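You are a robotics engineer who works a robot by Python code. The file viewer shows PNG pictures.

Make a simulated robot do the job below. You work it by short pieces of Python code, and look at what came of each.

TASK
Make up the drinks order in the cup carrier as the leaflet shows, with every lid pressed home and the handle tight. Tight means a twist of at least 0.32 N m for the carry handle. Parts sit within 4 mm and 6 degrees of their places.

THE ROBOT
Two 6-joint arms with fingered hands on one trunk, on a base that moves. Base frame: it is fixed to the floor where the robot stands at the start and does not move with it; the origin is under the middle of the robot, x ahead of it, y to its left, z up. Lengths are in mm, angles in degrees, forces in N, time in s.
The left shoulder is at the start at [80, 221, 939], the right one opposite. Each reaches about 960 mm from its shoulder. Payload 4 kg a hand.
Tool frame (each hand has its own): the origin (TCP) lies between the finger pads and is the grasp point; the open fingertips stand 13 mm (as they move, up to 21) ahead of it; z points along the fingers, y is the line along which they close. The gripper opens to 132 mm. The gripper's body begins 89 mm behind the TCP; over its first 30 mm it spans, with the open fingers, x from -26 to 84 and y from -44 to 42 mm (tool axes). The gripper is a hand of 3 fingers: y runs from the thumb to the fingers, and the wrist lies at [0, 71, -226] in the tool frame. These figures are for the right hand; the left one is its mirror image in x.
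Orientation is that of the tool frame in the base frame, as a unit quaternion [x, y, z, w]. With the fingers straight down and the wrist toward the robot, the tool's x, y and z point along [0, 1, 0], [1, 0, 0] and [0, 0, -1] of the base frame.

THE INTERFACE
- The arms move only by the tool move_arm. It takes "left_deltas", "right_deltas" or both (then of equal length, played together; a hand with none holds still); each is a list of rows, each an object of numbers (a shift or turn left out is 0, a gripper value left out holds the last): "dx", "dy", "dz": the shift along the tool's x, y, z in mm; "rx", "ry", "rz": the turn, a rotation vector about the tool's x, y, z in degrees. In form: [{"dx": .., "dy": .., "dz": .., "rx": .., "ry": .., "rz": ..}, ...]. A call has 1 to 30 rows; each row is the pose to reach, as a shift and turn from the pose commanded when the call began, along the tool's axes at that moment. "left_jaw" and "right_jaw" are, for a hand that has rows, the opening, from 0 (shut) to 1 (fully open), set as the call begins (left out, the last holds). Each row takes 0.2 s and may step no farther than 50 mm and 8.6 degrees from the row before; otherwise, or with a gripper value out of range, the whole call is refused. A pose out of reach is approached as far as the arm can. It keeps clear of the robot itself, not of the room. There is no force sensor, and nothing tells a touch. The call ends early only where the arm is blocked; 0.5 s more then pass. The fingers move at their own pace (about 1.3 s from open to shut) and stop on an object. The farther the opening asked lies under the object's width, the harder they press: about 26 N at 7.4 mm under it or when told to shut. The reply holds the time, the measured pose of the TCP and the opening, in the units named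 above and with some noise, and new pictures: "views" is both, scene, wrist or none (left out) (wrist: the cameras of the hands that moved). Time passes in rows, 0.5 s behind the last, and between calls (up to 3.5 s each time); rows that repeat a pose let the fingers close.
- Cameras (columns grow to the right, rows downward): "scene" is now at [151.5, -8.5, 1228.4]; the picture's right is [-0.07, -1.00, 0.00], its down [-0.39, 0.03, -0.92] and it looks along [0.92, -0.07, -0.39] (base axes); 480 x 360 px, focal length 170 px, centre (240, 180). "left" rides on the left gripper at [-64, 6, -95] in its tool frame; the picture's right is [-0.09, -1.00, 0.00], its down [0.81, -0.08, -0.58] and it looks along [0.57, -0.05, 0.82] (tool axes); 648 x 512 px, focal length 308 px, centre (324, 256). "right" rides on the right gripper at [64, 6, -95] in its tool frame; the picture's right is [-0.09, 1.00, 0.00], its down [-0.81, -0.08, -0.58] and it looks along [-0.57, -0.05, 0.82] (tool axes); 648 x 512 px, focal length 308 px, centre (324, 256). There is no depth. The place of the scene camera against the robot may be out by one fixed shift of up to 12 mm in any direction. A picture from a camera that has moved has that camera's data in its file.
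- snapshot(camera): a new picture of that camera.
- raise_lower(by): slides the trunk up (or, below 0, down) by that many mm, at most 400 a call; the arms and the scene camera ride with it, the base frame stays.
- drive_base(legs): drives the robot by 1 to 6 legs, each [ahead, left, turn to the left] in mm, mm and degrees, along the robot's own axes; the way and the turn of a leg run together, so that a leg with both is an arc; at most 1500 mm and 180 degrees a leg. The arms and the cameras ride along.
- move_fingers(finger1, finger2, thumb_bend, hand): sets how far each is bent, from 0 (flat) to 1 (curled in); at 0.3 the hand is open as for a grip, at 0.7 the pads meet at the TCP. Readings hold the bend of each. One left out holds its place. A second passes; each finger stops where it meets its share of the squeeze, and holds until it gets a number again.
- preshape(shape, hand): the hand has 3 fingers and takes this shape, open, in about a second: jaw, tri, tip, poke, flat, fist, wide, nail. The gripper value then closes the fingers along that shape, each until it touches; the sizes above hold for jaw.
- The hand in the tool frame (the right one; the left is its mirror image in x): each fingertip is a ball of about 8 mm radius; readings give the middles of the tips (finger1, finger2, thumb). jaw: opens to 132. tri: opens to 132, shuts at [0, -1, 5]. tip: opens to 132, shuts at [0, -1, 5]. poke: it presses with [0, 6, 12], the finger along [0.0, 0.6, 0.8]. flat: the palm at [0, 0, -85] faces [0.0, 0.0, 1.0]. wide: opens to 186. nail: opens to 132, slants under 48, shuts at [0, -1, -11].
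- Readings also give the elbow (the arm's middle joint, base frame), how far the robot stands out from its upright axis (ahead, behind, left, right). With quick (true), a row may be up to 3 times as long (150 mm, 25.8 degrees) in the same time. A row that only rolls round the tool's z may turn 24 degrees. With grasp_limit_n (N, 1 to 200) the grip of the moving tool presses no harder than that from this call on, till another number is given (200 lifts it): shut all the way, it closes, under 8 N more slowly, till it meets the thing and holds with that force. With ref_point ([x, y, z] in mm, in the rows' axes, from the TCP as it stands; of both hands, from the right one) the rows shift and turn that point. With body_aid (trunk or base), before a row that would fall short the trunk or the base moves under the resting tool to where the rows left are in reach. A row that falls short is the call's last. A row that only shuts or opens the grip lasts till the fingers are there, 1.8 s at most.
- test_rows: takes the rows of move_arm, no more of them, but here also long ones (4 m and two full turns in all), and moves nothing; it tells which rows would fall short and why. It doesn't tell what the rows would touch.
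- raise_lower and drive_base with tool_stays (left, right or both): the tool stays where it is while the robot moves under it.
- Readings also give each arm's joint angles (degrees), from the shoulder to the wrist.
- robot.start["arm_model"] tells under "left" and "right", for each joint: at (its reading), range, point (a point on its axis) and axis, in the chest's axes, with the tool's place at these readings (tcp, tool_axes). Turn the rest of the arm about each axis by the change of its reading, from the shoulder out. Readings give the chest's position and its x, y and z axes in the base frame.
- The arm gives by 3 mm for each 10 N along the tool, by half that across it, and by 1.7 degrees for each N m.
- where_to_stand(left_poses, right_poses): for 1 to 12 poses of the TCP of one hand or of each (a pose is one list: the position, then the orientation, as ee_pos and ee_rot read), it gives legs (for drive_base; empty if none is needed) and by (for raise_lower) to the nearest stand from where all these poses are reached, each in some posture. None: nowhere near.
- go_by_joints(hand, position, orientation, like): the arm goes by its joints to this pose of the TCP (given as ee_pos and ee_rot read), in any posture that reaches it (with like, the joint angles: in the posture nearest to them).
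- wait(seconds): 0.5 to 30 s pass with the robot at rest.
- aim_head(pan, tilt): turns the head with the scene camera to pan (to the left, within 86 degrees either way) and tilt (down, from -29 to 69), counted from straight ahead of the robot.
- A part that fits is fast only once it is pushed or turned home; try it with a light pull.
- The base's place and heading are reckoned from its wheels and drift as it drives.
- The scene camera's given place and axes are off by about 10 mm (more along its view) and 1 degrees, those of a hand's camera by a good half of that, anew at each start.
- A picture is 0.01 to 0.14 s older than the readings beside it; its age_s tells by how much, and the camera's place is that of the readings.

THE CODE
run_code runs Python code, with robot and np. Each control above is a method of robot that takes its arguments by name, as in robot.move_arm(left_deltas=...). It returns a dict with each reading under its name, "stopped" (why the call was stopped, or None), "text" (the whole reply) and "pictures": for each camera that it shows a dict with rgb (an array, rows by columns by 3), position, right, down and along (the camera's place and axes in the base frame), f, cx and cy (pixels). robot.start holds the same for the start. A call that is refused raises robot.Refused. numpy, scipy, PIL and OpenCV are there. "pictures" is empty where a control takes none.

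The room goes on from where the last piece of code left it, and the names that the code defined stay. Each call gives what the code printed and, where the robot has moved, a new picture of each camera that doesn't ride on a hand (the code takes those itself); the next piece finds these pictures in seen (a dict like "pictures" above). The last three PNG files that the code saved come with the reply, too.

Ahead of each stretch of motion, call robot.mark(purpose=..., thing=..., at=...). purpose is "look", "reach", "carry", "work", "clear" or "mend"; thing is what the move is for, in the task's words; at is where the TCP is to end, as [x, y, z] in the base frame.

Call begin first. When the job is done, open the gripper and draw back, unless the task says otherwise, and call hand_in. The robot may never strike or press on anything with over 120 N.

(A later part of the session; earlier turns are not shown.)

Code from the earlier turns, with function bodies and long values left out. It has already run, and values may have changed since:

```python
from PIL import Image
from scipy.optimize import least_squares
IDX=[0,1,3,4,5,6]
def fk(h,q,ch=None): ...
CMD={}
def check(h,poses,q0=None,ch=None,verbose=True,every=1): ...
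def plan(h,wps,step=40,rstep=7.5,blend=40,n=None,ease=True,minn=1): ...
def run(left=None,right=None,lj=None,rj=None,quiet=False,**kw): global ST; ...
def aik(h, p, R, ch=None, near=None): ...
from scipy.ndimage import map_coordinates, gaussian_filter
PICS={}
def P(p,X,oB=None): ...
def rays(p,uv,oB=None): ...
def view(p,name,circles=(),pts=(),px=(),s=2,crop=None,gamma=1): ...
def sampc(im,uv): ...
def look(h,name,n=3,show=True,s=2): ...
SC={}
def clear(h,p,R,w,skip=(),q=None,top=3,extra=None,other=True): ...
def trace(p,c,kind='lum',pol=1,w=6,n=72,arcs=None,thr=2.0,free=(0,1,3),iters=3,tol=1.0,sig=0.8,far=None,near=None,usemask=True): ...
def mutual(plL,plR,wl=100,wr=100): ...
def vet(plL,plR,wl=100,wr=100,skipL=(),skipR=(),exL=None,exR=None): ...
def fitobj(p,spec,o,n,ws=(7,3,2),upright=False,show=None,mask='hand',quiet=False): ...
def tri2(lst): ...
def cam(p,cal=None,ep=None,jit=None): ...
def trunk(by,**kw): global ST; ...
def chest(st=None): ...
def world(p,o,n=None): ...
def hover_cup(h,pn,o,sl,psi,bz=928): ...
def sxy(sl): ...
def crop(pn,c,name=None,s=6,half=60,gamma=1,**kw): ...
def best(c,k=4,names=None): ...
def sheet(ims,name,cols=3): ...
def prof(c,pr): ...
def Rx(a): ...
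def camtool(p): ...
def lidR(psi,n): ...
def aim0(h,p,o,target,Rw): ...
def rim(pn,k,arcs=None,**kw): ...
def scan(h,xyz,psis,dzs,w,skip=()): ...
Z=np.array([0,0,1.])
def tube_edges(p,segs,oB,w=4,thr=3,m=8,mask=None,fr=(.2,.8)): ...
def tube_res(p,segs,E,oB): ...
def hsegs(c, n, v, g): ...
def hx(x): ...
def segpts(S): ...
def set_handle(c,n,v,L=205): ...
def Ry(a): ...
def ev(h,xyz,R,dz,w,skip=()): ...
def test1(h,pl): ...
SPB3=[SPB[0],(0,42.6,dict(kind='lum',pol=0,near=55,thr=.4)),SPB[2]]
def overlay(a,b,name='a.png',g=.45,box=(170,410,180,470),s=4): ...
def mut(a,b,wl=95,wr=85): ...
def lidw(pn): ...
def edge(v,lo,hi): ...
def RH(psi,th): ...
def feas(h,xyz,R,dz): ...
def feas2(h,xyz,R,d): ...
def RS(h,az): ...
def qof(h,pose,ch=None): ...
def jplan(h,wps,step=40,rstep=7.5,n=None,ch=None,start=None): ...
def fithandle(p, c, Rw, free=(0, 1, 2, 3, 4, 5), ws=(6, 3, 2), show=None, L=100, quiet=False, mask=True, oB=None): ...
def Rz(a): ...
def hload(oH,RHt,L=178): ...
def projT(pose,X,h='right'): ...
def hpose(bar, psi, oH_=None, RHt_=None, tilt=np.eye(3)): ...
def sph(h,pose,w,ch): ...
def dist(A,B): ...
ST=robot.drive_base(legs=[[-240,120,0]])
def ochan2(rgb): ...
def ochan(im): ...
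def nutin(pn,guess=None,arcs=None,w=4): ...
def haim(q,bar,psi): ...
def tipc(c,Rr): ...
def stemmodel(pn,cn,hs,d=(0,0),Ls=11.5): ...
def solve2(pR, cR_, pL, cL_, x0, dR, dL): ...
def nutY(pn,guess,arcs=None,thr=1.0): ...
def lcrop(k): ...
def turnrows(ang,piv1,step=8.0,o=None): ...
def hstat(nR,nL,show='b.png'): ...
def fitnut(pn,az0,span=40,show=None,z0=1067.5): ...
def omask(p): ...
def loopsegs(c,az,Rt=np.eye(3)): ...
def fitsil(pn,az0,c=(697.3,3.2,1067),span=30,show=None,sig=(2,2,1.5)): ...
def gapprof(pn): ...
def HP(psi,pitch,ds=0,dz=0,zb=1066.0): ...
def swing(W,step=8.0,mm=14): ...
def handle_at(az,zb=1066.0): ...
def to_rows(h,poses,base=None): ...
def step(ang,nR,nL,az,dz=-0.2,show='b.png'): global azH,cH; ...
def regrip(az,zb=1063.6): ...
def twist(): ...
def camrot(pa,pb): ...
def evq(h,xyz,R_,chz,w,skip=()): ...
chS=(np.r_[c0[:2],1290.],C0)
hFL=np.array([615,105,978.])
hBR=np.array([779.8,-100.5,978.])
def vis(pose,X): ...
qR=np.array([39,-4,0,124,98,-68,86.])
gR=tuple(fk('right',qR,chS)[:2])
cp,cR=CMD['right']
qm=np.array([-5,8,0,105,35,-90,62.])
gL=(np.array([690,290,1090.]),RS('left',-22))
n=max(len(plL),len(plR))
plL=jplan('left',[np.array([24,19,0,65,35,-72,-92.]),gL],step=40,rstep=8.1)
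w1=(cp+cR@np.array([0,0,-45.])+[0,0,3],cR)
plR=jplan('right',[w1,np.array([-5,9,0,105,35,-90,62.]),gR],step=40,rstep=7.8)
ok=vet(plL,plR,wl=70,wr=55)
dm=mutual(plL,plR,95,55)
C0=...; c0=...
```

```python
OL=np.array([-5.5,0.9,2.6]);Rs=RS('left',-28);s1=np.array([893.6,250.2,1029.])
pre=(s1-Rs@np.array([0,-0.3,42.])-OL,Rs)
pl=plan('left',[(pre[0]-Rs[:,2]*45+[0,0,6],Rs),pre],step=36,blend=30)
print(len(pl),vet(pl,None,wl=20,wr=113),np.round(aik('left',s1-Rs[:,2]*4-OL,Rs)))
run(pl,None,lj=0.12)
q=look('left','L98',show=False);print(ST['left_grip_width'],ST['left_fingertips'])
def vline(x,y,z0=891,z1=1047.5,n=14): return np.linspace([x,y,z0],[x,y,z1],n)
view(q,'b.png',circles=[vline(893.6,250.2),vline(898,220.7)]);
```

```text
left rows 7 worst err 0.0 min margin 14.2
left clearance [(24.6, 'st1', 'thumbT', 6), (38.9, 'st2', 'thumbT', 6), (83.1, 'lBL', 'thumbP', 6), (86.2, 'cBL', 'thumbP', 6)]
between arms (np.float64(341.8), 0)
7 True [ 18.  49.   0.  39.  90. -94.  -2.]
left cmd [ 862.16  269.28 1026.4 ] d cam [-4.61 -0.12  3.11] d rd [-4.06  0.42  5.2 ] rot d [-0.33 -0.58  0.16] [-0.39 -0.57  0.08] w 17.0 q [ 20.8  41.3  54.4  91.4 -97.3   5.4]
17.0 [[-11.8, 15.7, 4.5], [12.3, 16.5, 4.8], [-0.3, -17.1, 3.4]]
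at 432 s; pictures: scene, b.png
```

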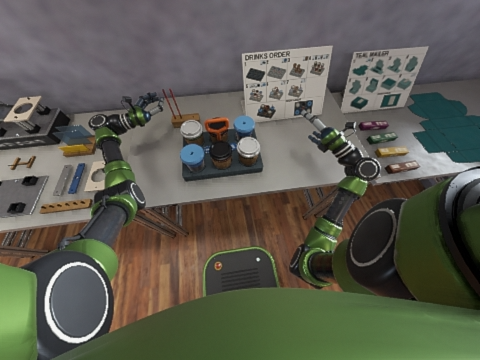

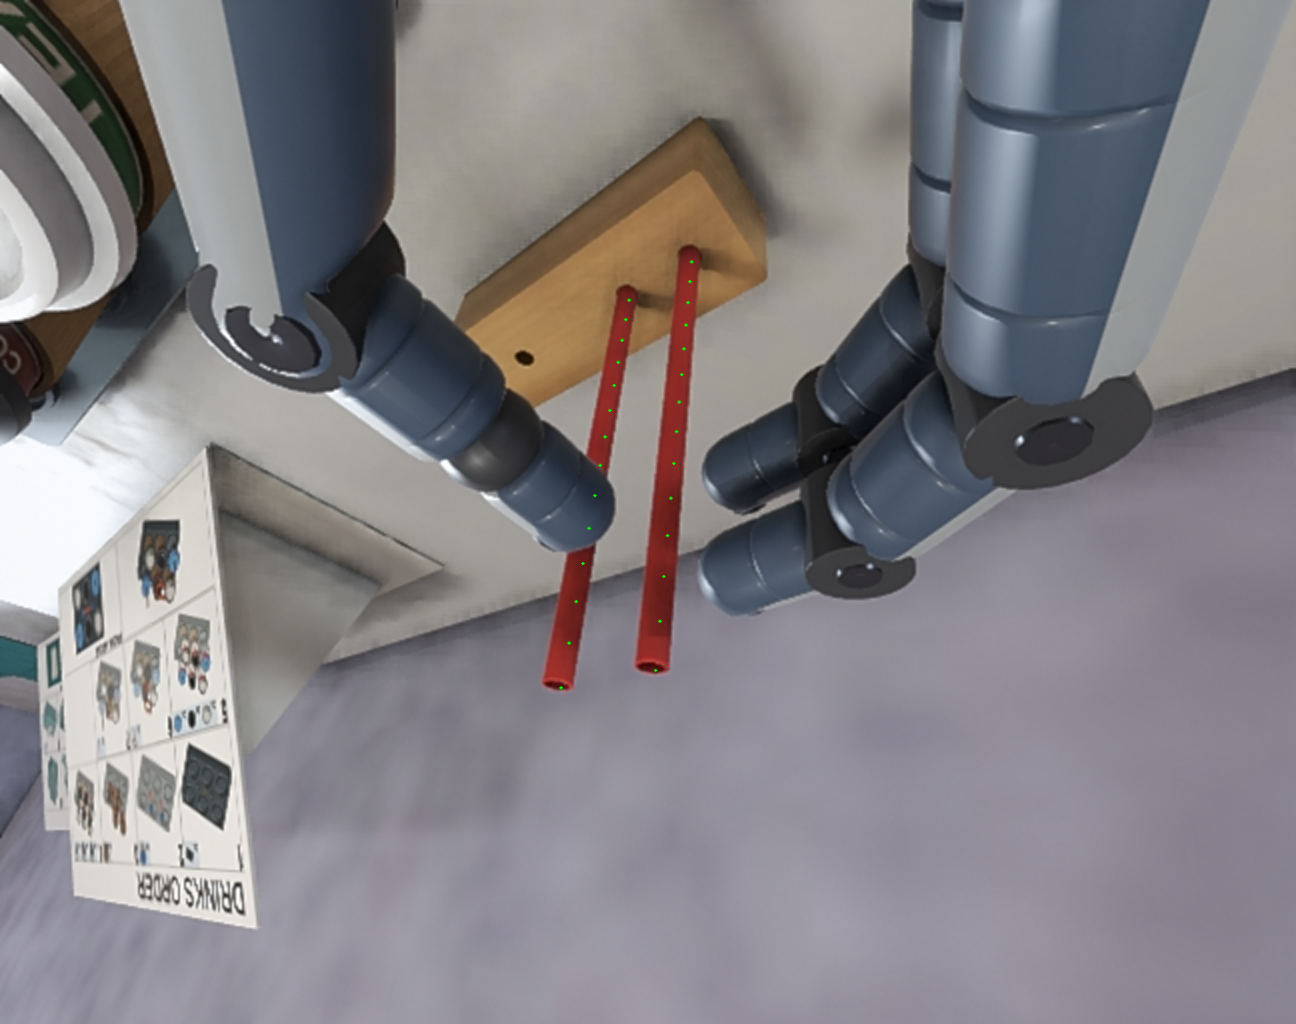

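```python
def unflip(x,y,s=2): return np.array([648-(x+.5)/s,512-(y+.5)/s])
def redline(pn,a,b,w=8,n=30,mask=True):
    # centre points of a red tube near the projected segment a-b
    p=PICS[pn];im=p['rgb'].astype(float);ch=gaussian_filter((im[...,0]-(im[...,1]+im[...,2])/2)/(im.sum(2)+60),.5)[...,None];X=np.linspace(a,b,n);uv=P(p,X);d=P(p,X+(np.array(b)-a)*1e-3)-uv;d/=np.linalg.norm(d,axis=1)[:,None];nn=np.c_[d[:,1],-d[:,0]]
    rr=3.45*308/((X-cam(p)[0])@cam(p)[1][:,2]);out=[]
    for u,m,r in zip(uv,nn,rr):
        s=np.arange(-w-r,w+r+.01,.25);v=sampc(ch,u+m*s[:,None])[:,0];k=v.argmax()
        if v[k]<.2: continue
        th=.5*v[k]+.5*max(np.percentile(v,10),0);i=k;j=k
        while i>0 and v[i]>th: i-=1
        while j<len(s)-1 and v[j]>th: j+=1
        wd=s[j]-s[i]
        if i>0 and j<len(s)-1 and abs(wd-2*r)<max(1.8,.25*2*r): out.append(u+m*(s[i]+s[j])/2)
    return np.array(out)
def fitvert(pns,xy,z0=893,z1=1044,tops=None):
    E={pn:redline(pn,np.r_[xy,z0],np.r_[xy,z1]) for pn in pns};print({k:len(v) for k,v in E.items()})
    def f(x):
        r=[]
        for pn,uv in E.items():
            o,D=rays(PICS[pn],uv,cam(PICS[pn]));s=np.cross(D,Z);s/=np.linalg.norm(s,axis=1)[:,None];r.append(s@(np.r_[x[:2],0]-o)*.5)
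        for pn,uv in (tops or {}).items(): r.append(P(PICS[pn],np.array([x]))[0]-uv)
        return np.concatenate(r)
    s=least_squares(f,np.r_[xy,1047.],loss='cauchy');return s.x,np.median(np.abs(s.fun))
print(fitvert(['L97','L98'],[893.6,250.2],tops={'L97':unflip(748,680),'L98':unflip(653,666)}))
print(fitvert(['L97','L98'],[898,220.7],tops={'L97':unflip(695,685),'L98':unflip(558,683)}))
def onz(pn,uv,z):
    o,D=rays(PICS[pn],np.array([uv]),cam(PICS[pn]));return o+D[0]*(z-o[2])/D[0,2]
print(onz('L98',unflip(689,257),890.5),onz('L98',unflip(627,296),890.5),onz('L98',unflip(653,666),1047),onz('L98',unflip(524,357),890.5))
```

```text
{'L97': 17, 'L98': 30}
(array([ 890.4 ,  251.1 , 1047.94]), np.float64(0.06628031256483982))
{'L97': 30, 'L98': 23}
(array([ 895.47,  221.44, 1047.3 ]), np.float64(0.04154534253607819))
[891.95 250.11 890.5 ] [896.57 220.71 890.5 ] [ 892.5   250.19 1047.  ] [904.14 162.69 890.5 ]
at 432 s; pictures: none, as the robot has not moved
```

```python
q=PICS['L98'];s1=np.array([891.6,250.3,1028.5])
g=aim0('left',q,np.array([0,-0.3,3.6]),s1,Rs);print(g[0])
pl=plan('left',[g],step=14,minn=3);print(test1('left',pl))
run(pl,None)
q=look('left','L99',show=False);t,R=q['tool']
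x,e=fitvert(['L98','L99'],s1[:2]);print(x,e,R.T@(np.r_[x[:2],t[2]]-t))
view(q,'b.png',circles=[vline(*s1[:2]),vline(896.2,220.9)]);
```

```text
[ 893.18  252.37 1025.39]
ok
left cmd [ 893.18  252.37 1025.39] d cam [-5.02  0.96  3.37] d rd [-4.68  2.73  4.21] rot d [-0.17 -0.44  0.34] [-0.15 -0.54  0.34] w 17.0 q [ 18.2  46.   46.3  90.1 -94.7   2.2]
{'L98': 30, 'L99': 30}
[ 890.72  250.76 1047.  ] 0.018920124951073605 [-0.01 -1.08  3.47]
at 434 s; pictures: scene, b.png
```

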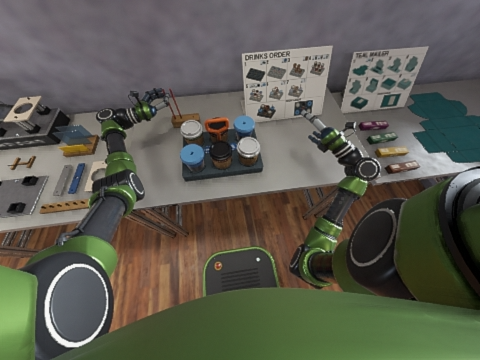

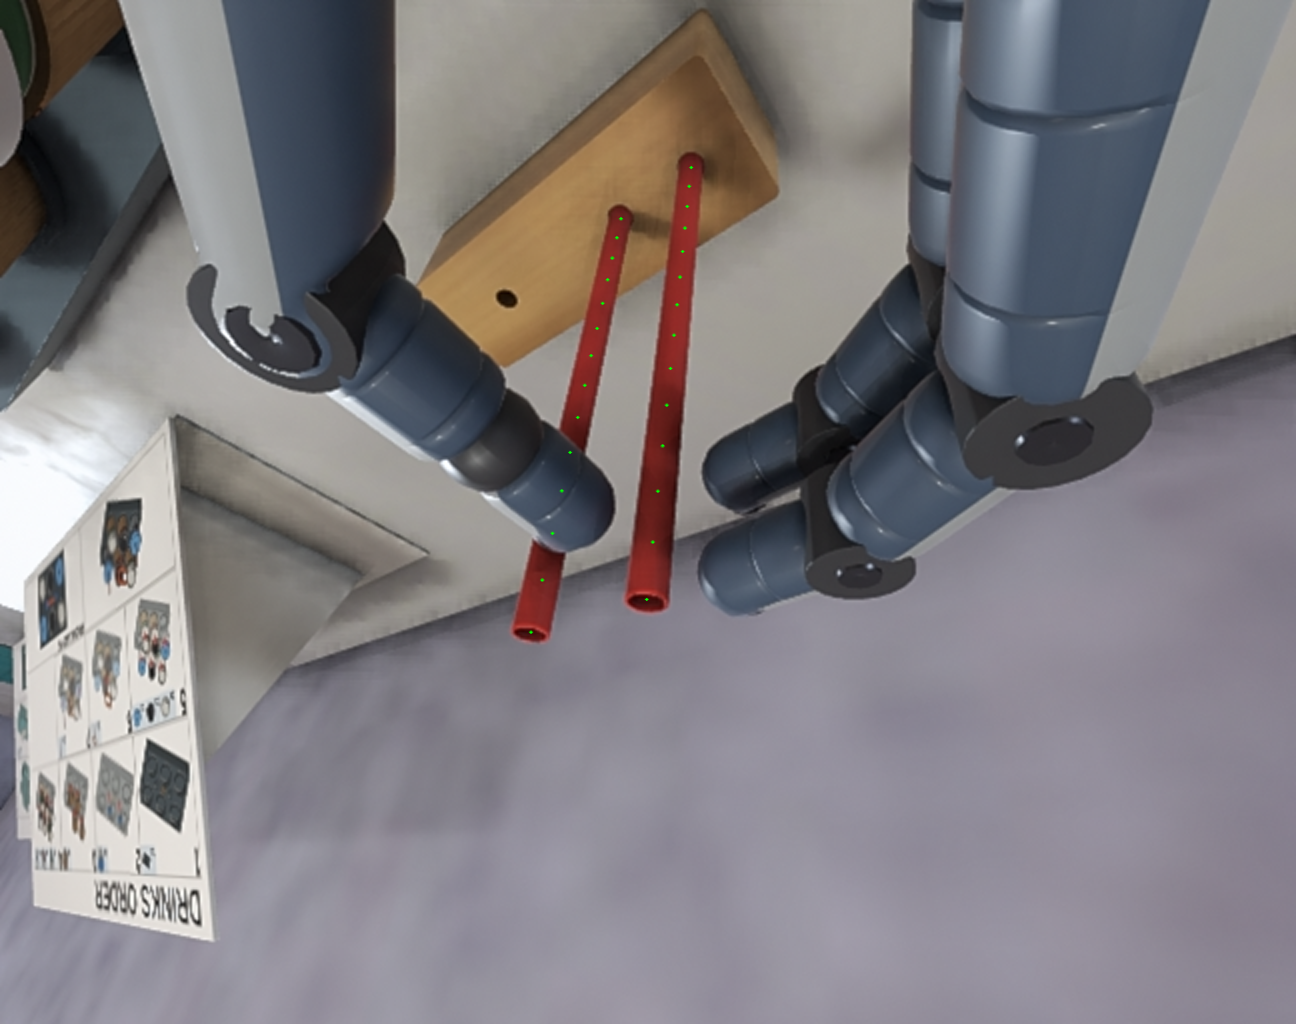

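```python
run([CMD['left']],None,lj=0.0,grasp_limit_n=5)
q=look('left','L100',show=False);print(ST['left_grip_width'],ST['left_fingertips'])
view(q,'b.png',circles=[vline(*s1[:2]),vline(896.2,220.9)],crop=(200,30,500,340),s=3);
```

```text
left cmd [ 893.18  252.37 1025.39] d cam [-5.03  1.08  3.44] d rd [-4.68  2.73  4.31] rot d [-0.16 -0.42  0.34] [-0.15 -0.54  0.34] w 4.1 q [ 18.2  46.   46.3  90.1 -94.7   2.2]
4.1 [[-11.6, 8.7, 4.9], [12.4, 9.0, 6.4], [-0.4, -10.4, 4.1]]
at 435 s; pictures: scene, b.png
```

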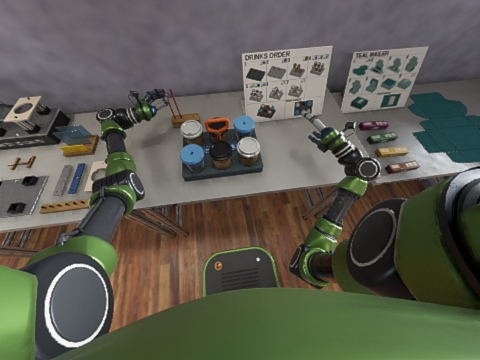

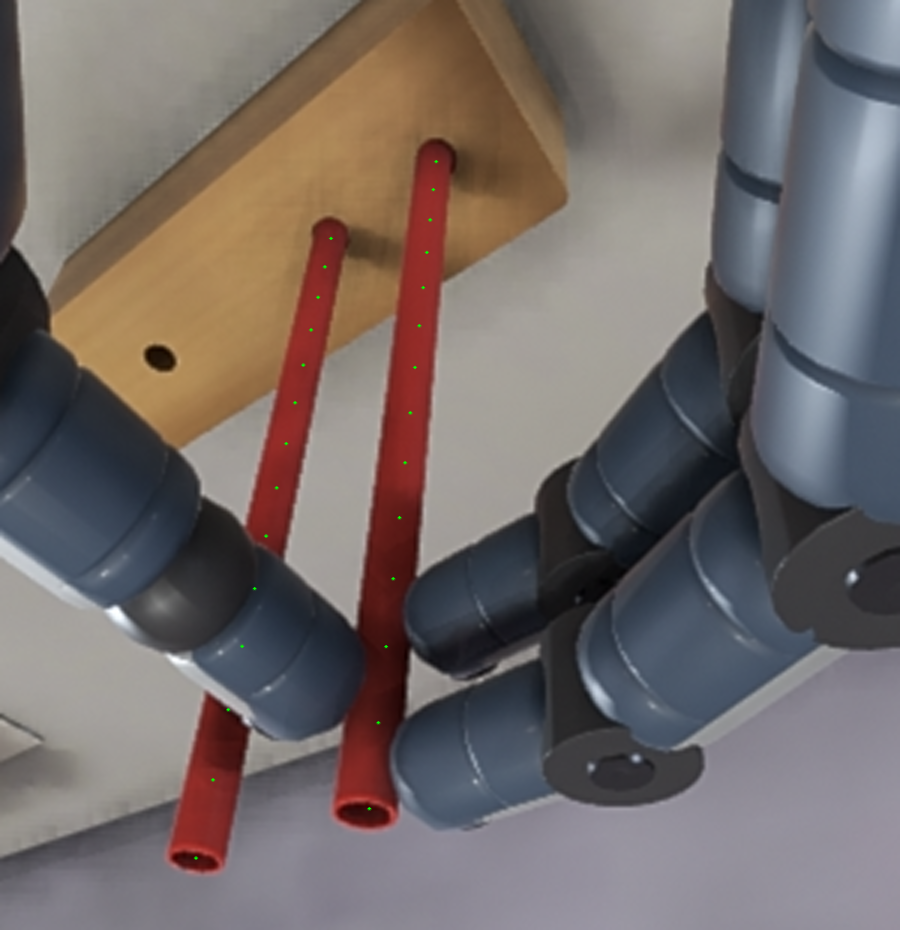

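```python
robot.mark(purpose='carry',thing='straw',at=[615.0,105.0,1035.0])
cp,cR=CMD['left']
run([(cp+[0,0,d],cR) for d in (5,15,30,48,62,70)],None)
q=look('left','L101',show=False);qr=look('right','R133',show=False);print(ST['left_grip_width'])
t,R=q['tool']
view(q,'b.png',circles=[np.linspace(t+R@[-18.5,-1,4],t+R@[175,-1,4],14)],crop=(200,30,500,340),s=3)
crop('R133',t+[0,0,-100],'a.png',s=8,half=50,circles=[np.linspace(t+R@[-18.5,-1,4],t+R@[175,-1,4],14)]);
```

```text
left cmd [ 893.18  252.37 1095.39] d cam [-7.18  1.72  2.97] d rd [-6.28  1.53  3.81] rot d [-0.25 -0.39  0.45] [-0.19 -0.36  0.26] w 3.3 q [ 18.2  46.2  57.5  91.  -94.6  13.7]
3.3
at 436 s; pictures: scene, b.png, a.png
```

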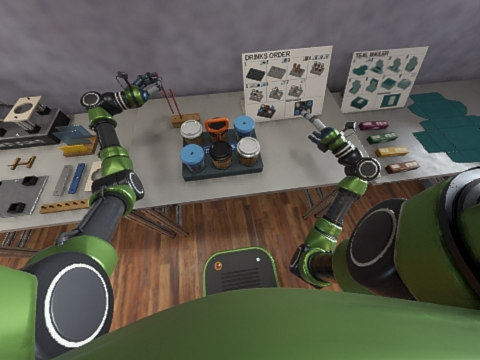

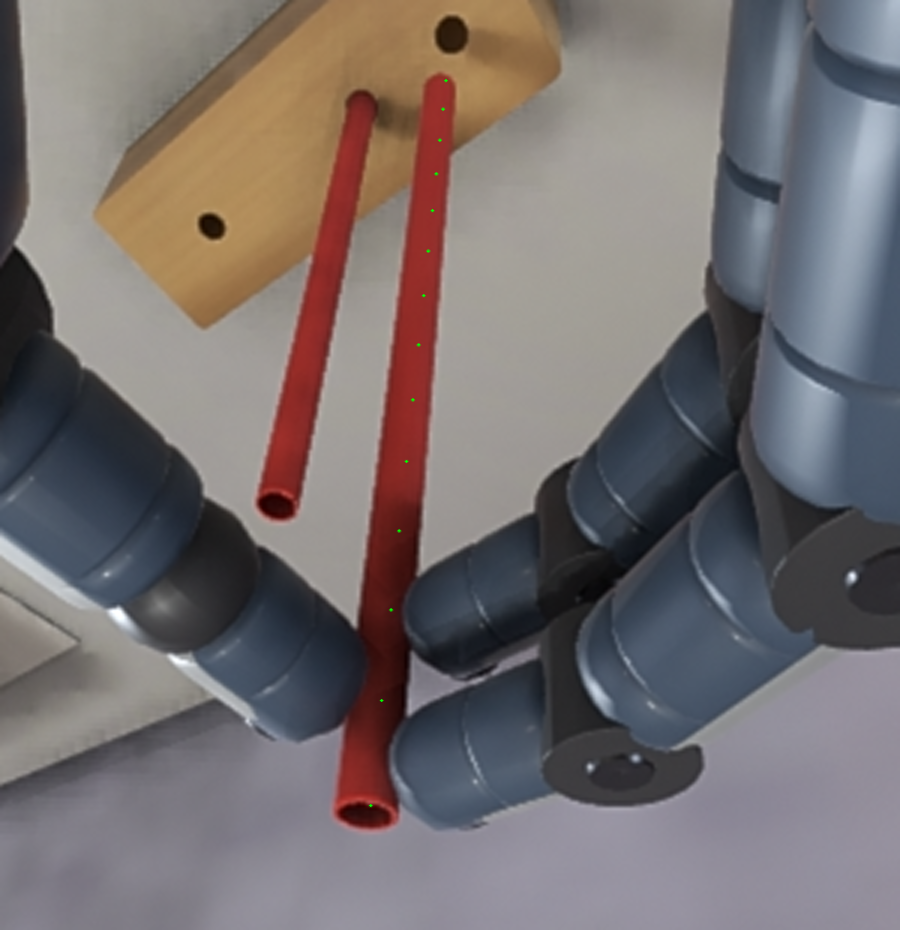

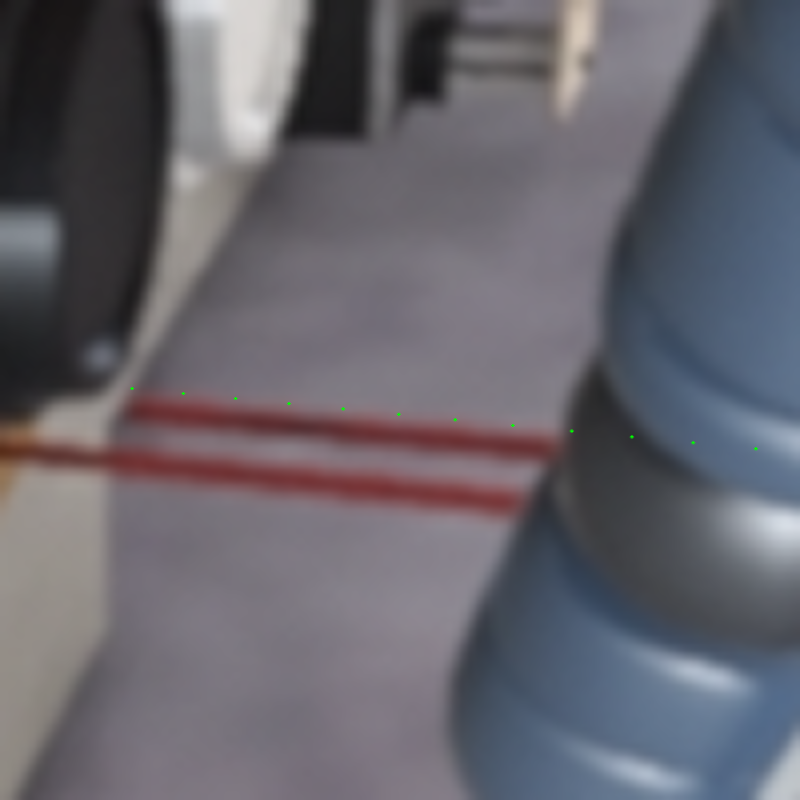

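```python
def intool(pn,uv,xt):
    p=PICS[pn];t,R=p['tool'];o,D=rays(p,np.array([uv]),cam(p));o=R.T@(o-t);d=R.T@D[0];return o+d*(xt-o[0])/d[0]
def cuv(x,y,x0,y0,s): return np.array([648-(x0+(x+.5)/s),512-(y0+(y+.5)/s)])
for xt in (169,172,175): print(intool('L101',cuv(439,87,200,30,3),xt))
print(intool('L101',cuv(366,812,200,30,3),-18.6))
oS=intool('L101',cuv(439,87,200,30,3),173.)
SC.pop('st1');SC['st2']=('cap',np.array([896.,220.9,860]),np.array([896.,220.9,1044]),3.5)
exS=np.c_[np.linspace([-18,-1,4],oS-[3,0,0],24),np.full(24,3.5)]
q=PICS['L101'];g=aim0('left',q,oS,[615.2,104.8,992],RS('left',-28));print(g[0])
pl=plan('left',[(np.array([850,240,1160.]),Rs),(np.array([680,140,1182.]),Rs),g],step=40,blend=50)
print(len(pl),vet(pl,None,wl=5,wr=113,exL=exS))
if True:
    run(pl,None)
    q=look('left','L102',show=False);qr=look('right','R134',show=False);t,R=q['tool']
    view(q,'b.png',circles=[np.linspace(t+R@[-18.5,-1,4],t+R@oS,14),np.r_[615.2,104.8,976.8,7.5],np.r_[615.2,104.8,976.8,42.6]],crop=(250,0,450,140),s=6)
    crop('R134',hFL+[0,0,20],'a.png',s=12,half=36,circles=[np.linspace(t+R@[-18.5,-1,4],t+R@oS,14),np.r_[615.2,104.8,976.8,42.6]]);
```

```text
[169.    -2.29   3.1 ]
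[172.    -2.39   4.3 ]
[175.    -2.49   5.51]
[-18.6   -1.53   5.63]
[ 619.36  107.43 1162.03]
left rows 11 worst err 0.0 min margin 15.0
left clearance [(11.5, 'lFL', 'load', 10), (19.5, 'cFL', 'load', 10), (20.0, 'lBL', 'load', 5), (20.3, 'st2', 'load', 0)]
between arms (np.float64(341.7), 6)
11 True
left cmd [ 619.36  107.43 1162.03] d cam [-6.16  0.06  2.56] d rd [-5.36 -0.03  4.27] rot d [-0.14 -0.38  0.27] [-0.12 -0.5   0.27] w 3.3 q [ 17.2   7.5 133.6  93.2 -92.5  51. ]
at 439 s; pictures: scene, b.png, a.png
```

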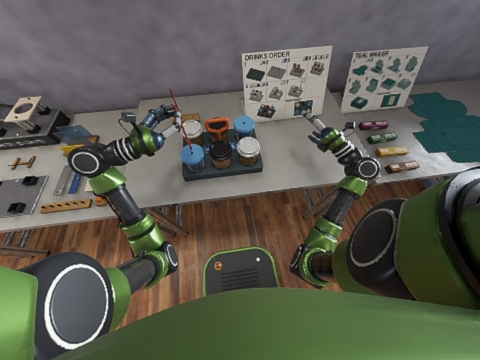

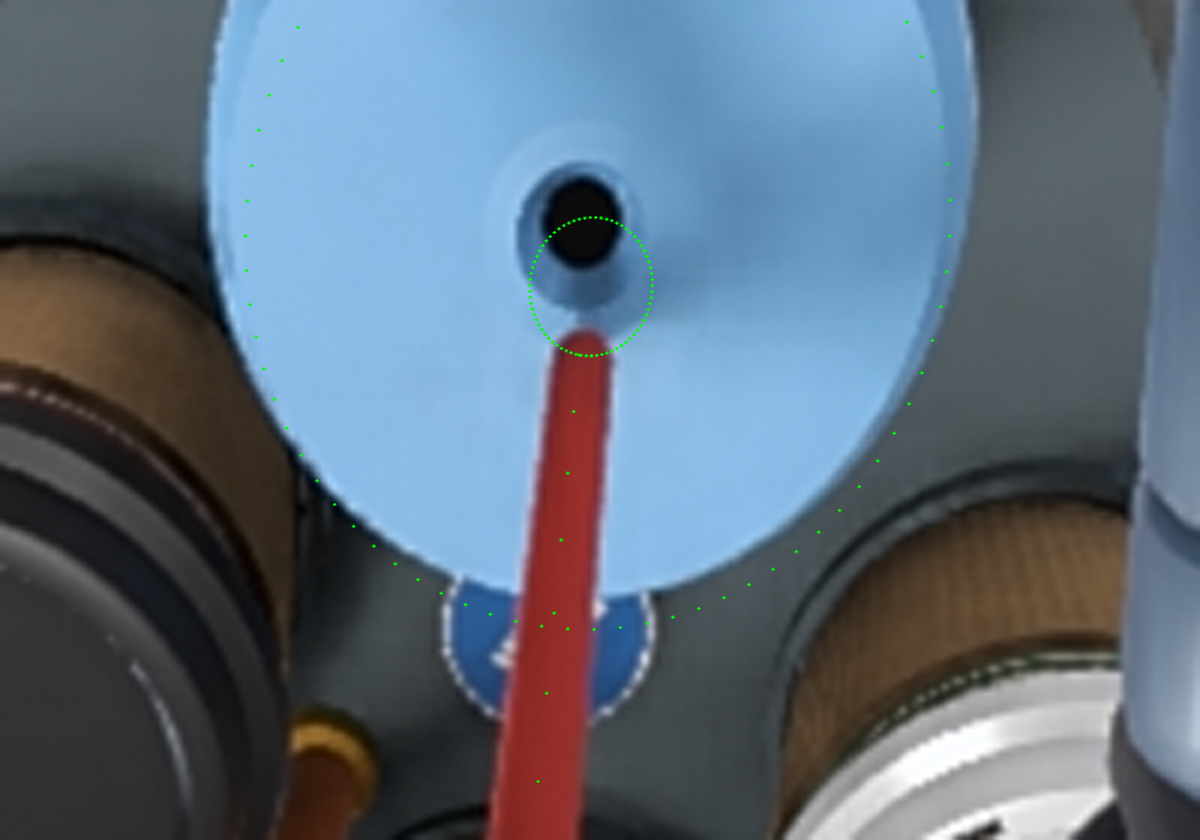

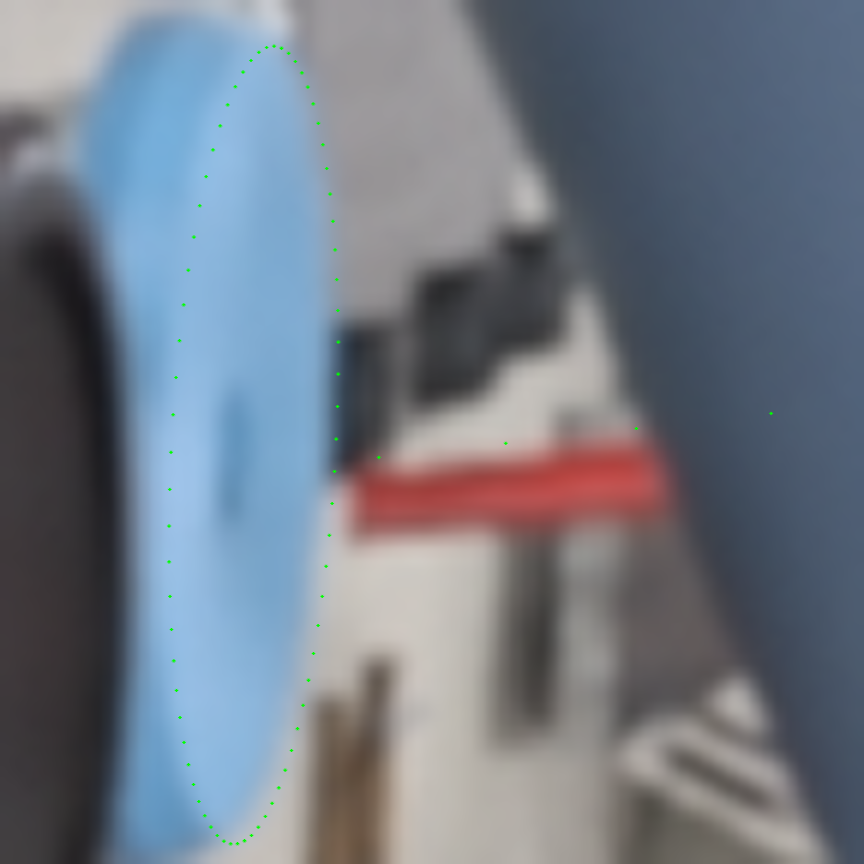

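```python
def croporg(pn,c,half):
    p=PICS[pn];uv=np.array([648,512])-P(p,np.array(c,float)[None,:3])[0];return int(np.clip(uv[0]-half,0,648-2*half)),int(np.clip(uv[1]-half,0,512-2*half))
def reloff(views,zh=976.8):
    # views: (picture, hole px, tip px); gives tip minus hole
    H=[onz(pn,h,zh) for pn,h,_ in views[:1]];H0=H[0]
    for pn,h,_ in views[1:]:
        o,D=rays(PICS[pn],np.array([h]),cam(PICS[pn]));d=D[0]/np.linalg.norm(D[0]);H.append(o+d*((H0-o)@d))
    s=least_squares(lambda x:np.concatenate([(P(PICS[pn],(Hh+x)[None])[0]-tp)*wt for (pn,_,tp),Hh,wt in zip(views,H,(1.5,1))]),np.array([0,0,15.]));print('hole',H0,'tip-hole',s.x,s.fun);return H0,s.x
x0,y0=croporg('R134',hFL+[0,0,20],36)
H0,d=reloff([('L102',cuv(579,237,250,0,6),cuv(582,357,250,0,6)),('R134',cuv(235,455,x0,y0,12),cuv(352,503,x0,y0,12))])
q=PICS['L102'];t,R=q['tool'];print(R.T@(H0+d-t),t)
o,n=fitobj(q,SPB3,R.T@(np.r_[H0[:2],976.8]-t),R.T@Z,upright=True,mask=None)
```

```text
hole [609.67 105.93 976.8 ] tip-hole [ 6.81 -2.12 15.13] [ 0.02  0.03 -0.04 -0.1 ]
[172.65  -2.     4.81] [ 613.2   107.49 1164.59]
L102 centre [601.99 110.45 998.35] tilt [ 0. -0.] in tool [166.24  -2.98 -11.11] [-100.      0.18   -0.11] pts [16, 0, 0] med 0.10
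at 439 s; pictures: none, as the robot has not moved
```

```python
cp,cR=CMD['left'];b=cp-[d[0],d[1],0];baseFL=b.copy()
robot.mark(purpose='work',thing='straw into the front left blue lid',at=[615.0,105.0,1035.0])
run([(cp+(b-cp)*.7+[0,0,-3],cR),(b+[0,0,-7],cR),(b+[0,0,-12],cR),(b+[0,0,-19],cR),(b+[0,0,-28],cR),(b+[0,0,-36],cR)],None)
q=look('left','L103',show=False);qr=look('right','R135',show=False);t,R=q['tool']
view(q,'b.png',circles=[np.linspace(t+R@[-18.5,-1.5,5.6],t+R@[172.6,-2,4.8],14)],crop=(200,30,500,340),s=3)
crop('R135',hFL+[0,0,20],'a.png',s=10,half=36);
```

```text
left cmd [ 612.56  109.55 1126.03] d cam [-5.4   0.34  2.53] d rd [-4.36  0.25  3.97] rot d [-0.22 -0.51  0.27] [-0.22 -0.56  0.22] w 3.3 q [ 18.    2.7 131.7  93.5 -93.5  44.4]
at 441 s; pictures: scene, b.png, a.png
```

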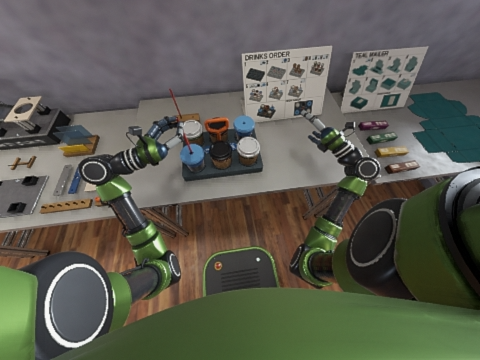

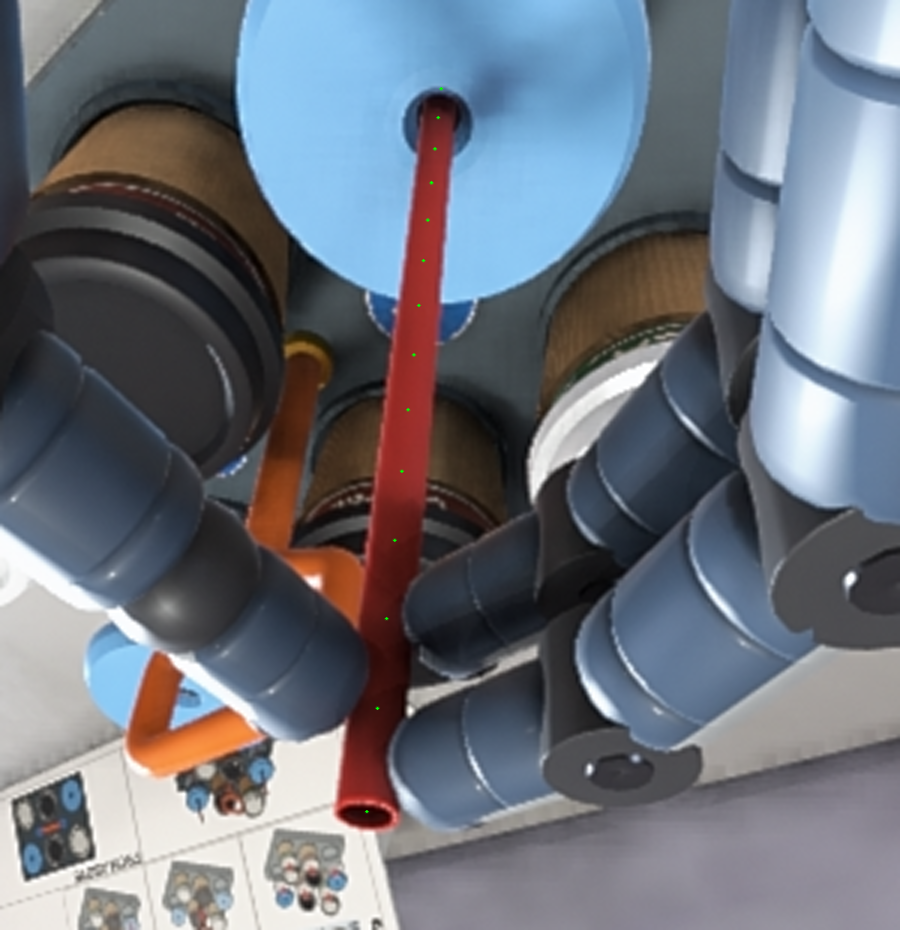

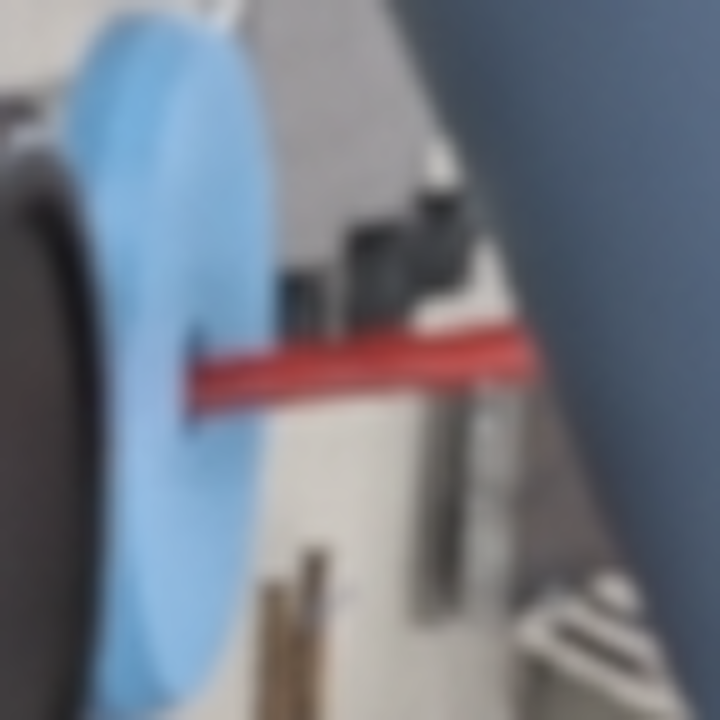

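```python
cR=CMD['left'][1];b=baseFL
pl=[(b+[0,0,-z],cR) for z in (46,62,80,98,113,123,129)]
print(vet(pl,None,wl=5,wr=113))
run(pl,None)
q=look('left','L104',show=False);t,R=q['tool']
view(q,'b.png',circles=[np.linspace(t+R@[-18.5,-1.5,5.6],t+R@[172.6,-2,4.8],14)],crop=(200,60,500,340),s=3);print('tip z',(t+R@[172.6,-2,4.8])[2])
```

```text
left rows 7 worst err 0.0 min margin 17.5
left clearance [(33.7, 'lFL', 'fingerM', 6), (41.6, 'cFL', 'fingerM', 6), (74.7, 'lFM', 'thumbT', 6), (80.9, 'cFM', 'thumbT', 6)]
between arms (np.float64(328.0), 6)
True
left cmd [ 612.56  109.55 1033.03] d cam [-4.96 -0.97  2.53] d rd [-5.16 -0.25  3.57] rot d [-0.24 -0.01  0.28] [-0.28 -0.13  0.2 ] w 2.2 q [ 17.9  -4.9 122.4  92.2 -94.3  27.8]
tip z 862.9390670983596
at 443 s; pictures: scene, b.png
```

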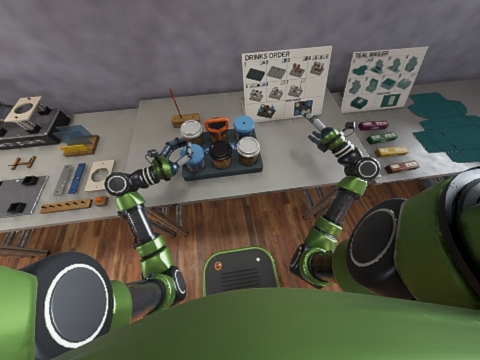

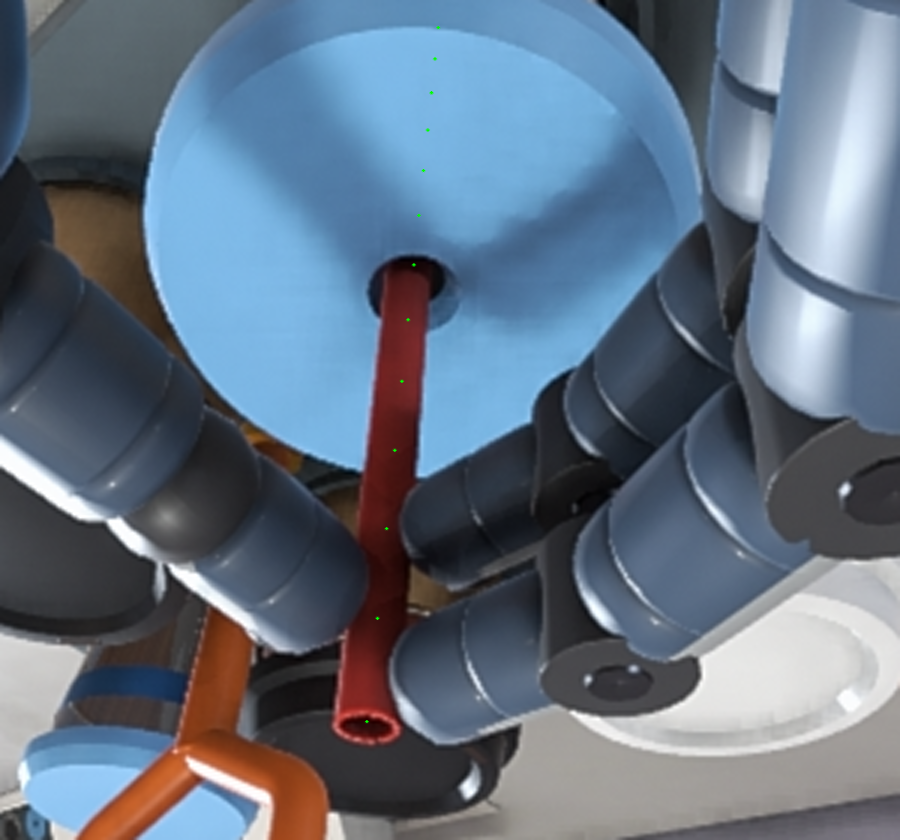

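```python
def strawfit(pn,zt=5.3,x1=50):
    p=PICS[pn];t,R=p['tool'];uv=redline(pn,t+R@[-14,-1.5,zt],t+R@[x1,-2,zt],w=5,n=40);o,D=rays(p,uv,cam(p));o=R.T@(o-t);D=D@R;X=o+D*((zt-o[2])/D[:,2])[:,None]
    k=np.polyfit(X[:,0],X[:,1],1);print(pn,len(uv),'y at TCP %.2f slope deg %.2f'%(k[1],np.degrees(k[0])),'rms %.2f'%np.std(X[:,1]-np.polyval(k,X[:,0])));return k
strawfit('L101',x1=160);strawfit('L103',x1=135);k=strawfit('L104')
q=PICS['L104'];t,R=q['tool']
c,uv=trace(q,np.array([610,105.6,976.8,7.5]),kind='lin',pol=-1,w=3,free=(0,1),thr=.8,usemask=False);print(c,len(uv),R.T@(c[:3]-t),R.T@Z)
view(q,'b.png',px=[uv],crop=(300,120,380,200),s=10);
```

```text
L101 40 y at TCP -1.76 slope deg -0.18 rms 0.29
L103 36 y at TCP -1.58 slope deg -0.13 rms 0.36
L104 40 y at TCP -1.81 slope deg -0.63 rms 0.65
[609.67 106.08 976.8    7.5 ] 58 [58.74 -1.06  3.35] [-1.   -0.   -0.01]
at 443 s; pictures: b.png
```

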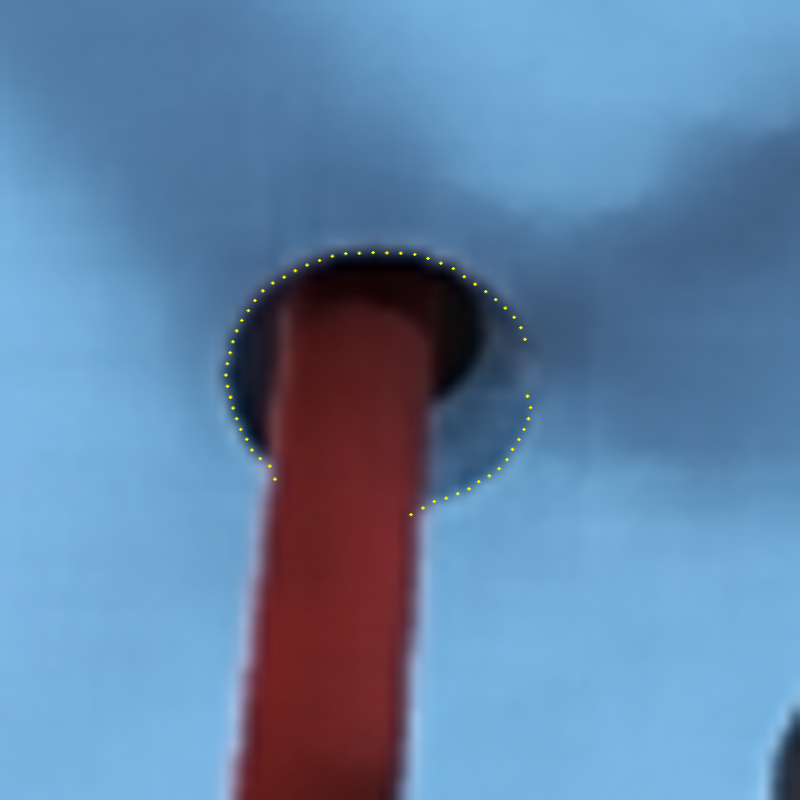

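```python
cp,cR=CMD['left'];R2=cR@Rz(0.7);b=cp+cR@np.array([0,0.6,-1.2])
run([(b+[0,0,-1.5],R2),(b+[0,0,-4],R2),(b+[0,0,-6],R2)],None)
q=look('left','L105',show=False);t,R=q['tool'];k=strawfit('L105',x1=44)
ims=[view(PICS[pn],None,circles=[np.linspace(PICS[pn]['tool'][0]+PICS[pn]['tool'][1]@[-18.5,-1.5,5.6],PICS[pn]['tool'][0]+PICS[pn]['tool'][1]@[60,-1.7,5.3],8)],crop=(280,120,390,330),s=5) for pn in ('L103','L104','L105')]
Image.fromarray(np.hstack(ims)).save('b.png');print('tip z',(t+R@[172.6,-2,4.8])[2],ST['left_grip_width'])
```

```text
left cmd [ 611.79  110.65 1027.04] d cam [-4.06  0.35  2.7 ] d rd [-5.89  0.85  2.76] rot d [-0.21 -0.21  0.21] [-0.19 -0.31  0.2 ] w 0.5 q [ 18.2  -5.3 121.8  91.8 -94.8  26. ]
L105 14 y at TCP -3.04 slope deg 0.24 rms 0.05
tip z 857.1128582762125 0.5
at 444 s; pictures: scene, b.png
```

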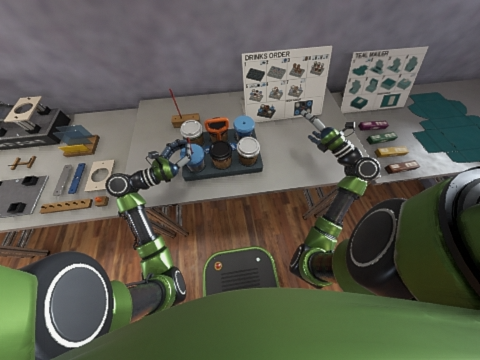

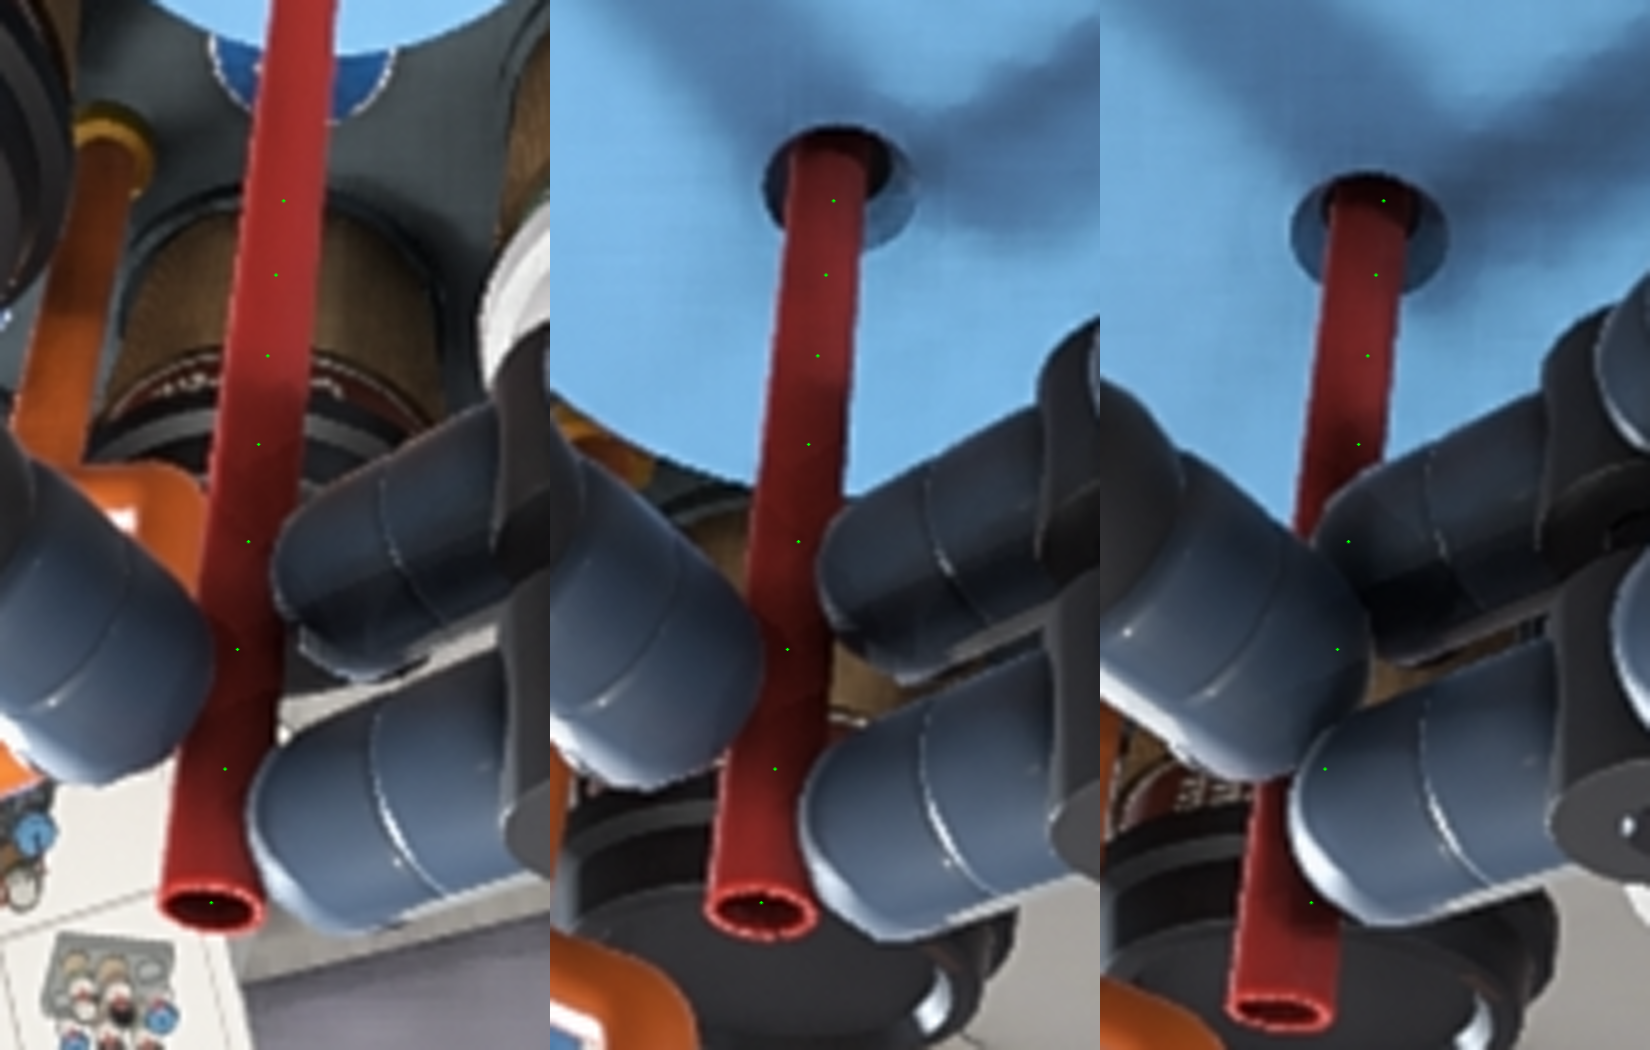

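```python
qr=look('right','R136',show=False);qs=look('scene','S9',show=False);print(ST['left_fingertips'])
ims=[crop(k,hFL+[0,0,20],None,s=10,half=36,circles=[vline(615.5,105,978,1050,8)]) for k in ('R135','R136')]
Image.fromarray(np.hstack(ims)).save('a.png')
for xt in (-15,-18.5,-22,-25): print(intool('L105',cuv(1280-1100,1010,280,120,5),xt))
q=PICS['L105'];t,R=q['tool']
c,uv=trace(q,np.array([610,105.6,976.8,7.5]),kind='lin',pol=-1,w=3,free=(0,1),thr=.8,usemask=False);print(c,len(uv),R.T@(c[:3]-t))
crop('S9',hFL+[0,0,20],'b.png',s=12,half=36);
```

```text
[[-11.5, 4.7, 4.3], [12.2, 3.7, 3.7], [0.1, -7.0, 1.9]]
[-15.    -5.21  33.24]
[-18.5   -4.5   25.04]
[-22.    -3.79  16.84]
[-25.    -3.18   9.81]
[610.5  107.19 976.8    7.5 ] 64 [52.9  -2.65  4.42]
at 444 s; pictures: a.png, b.png
```

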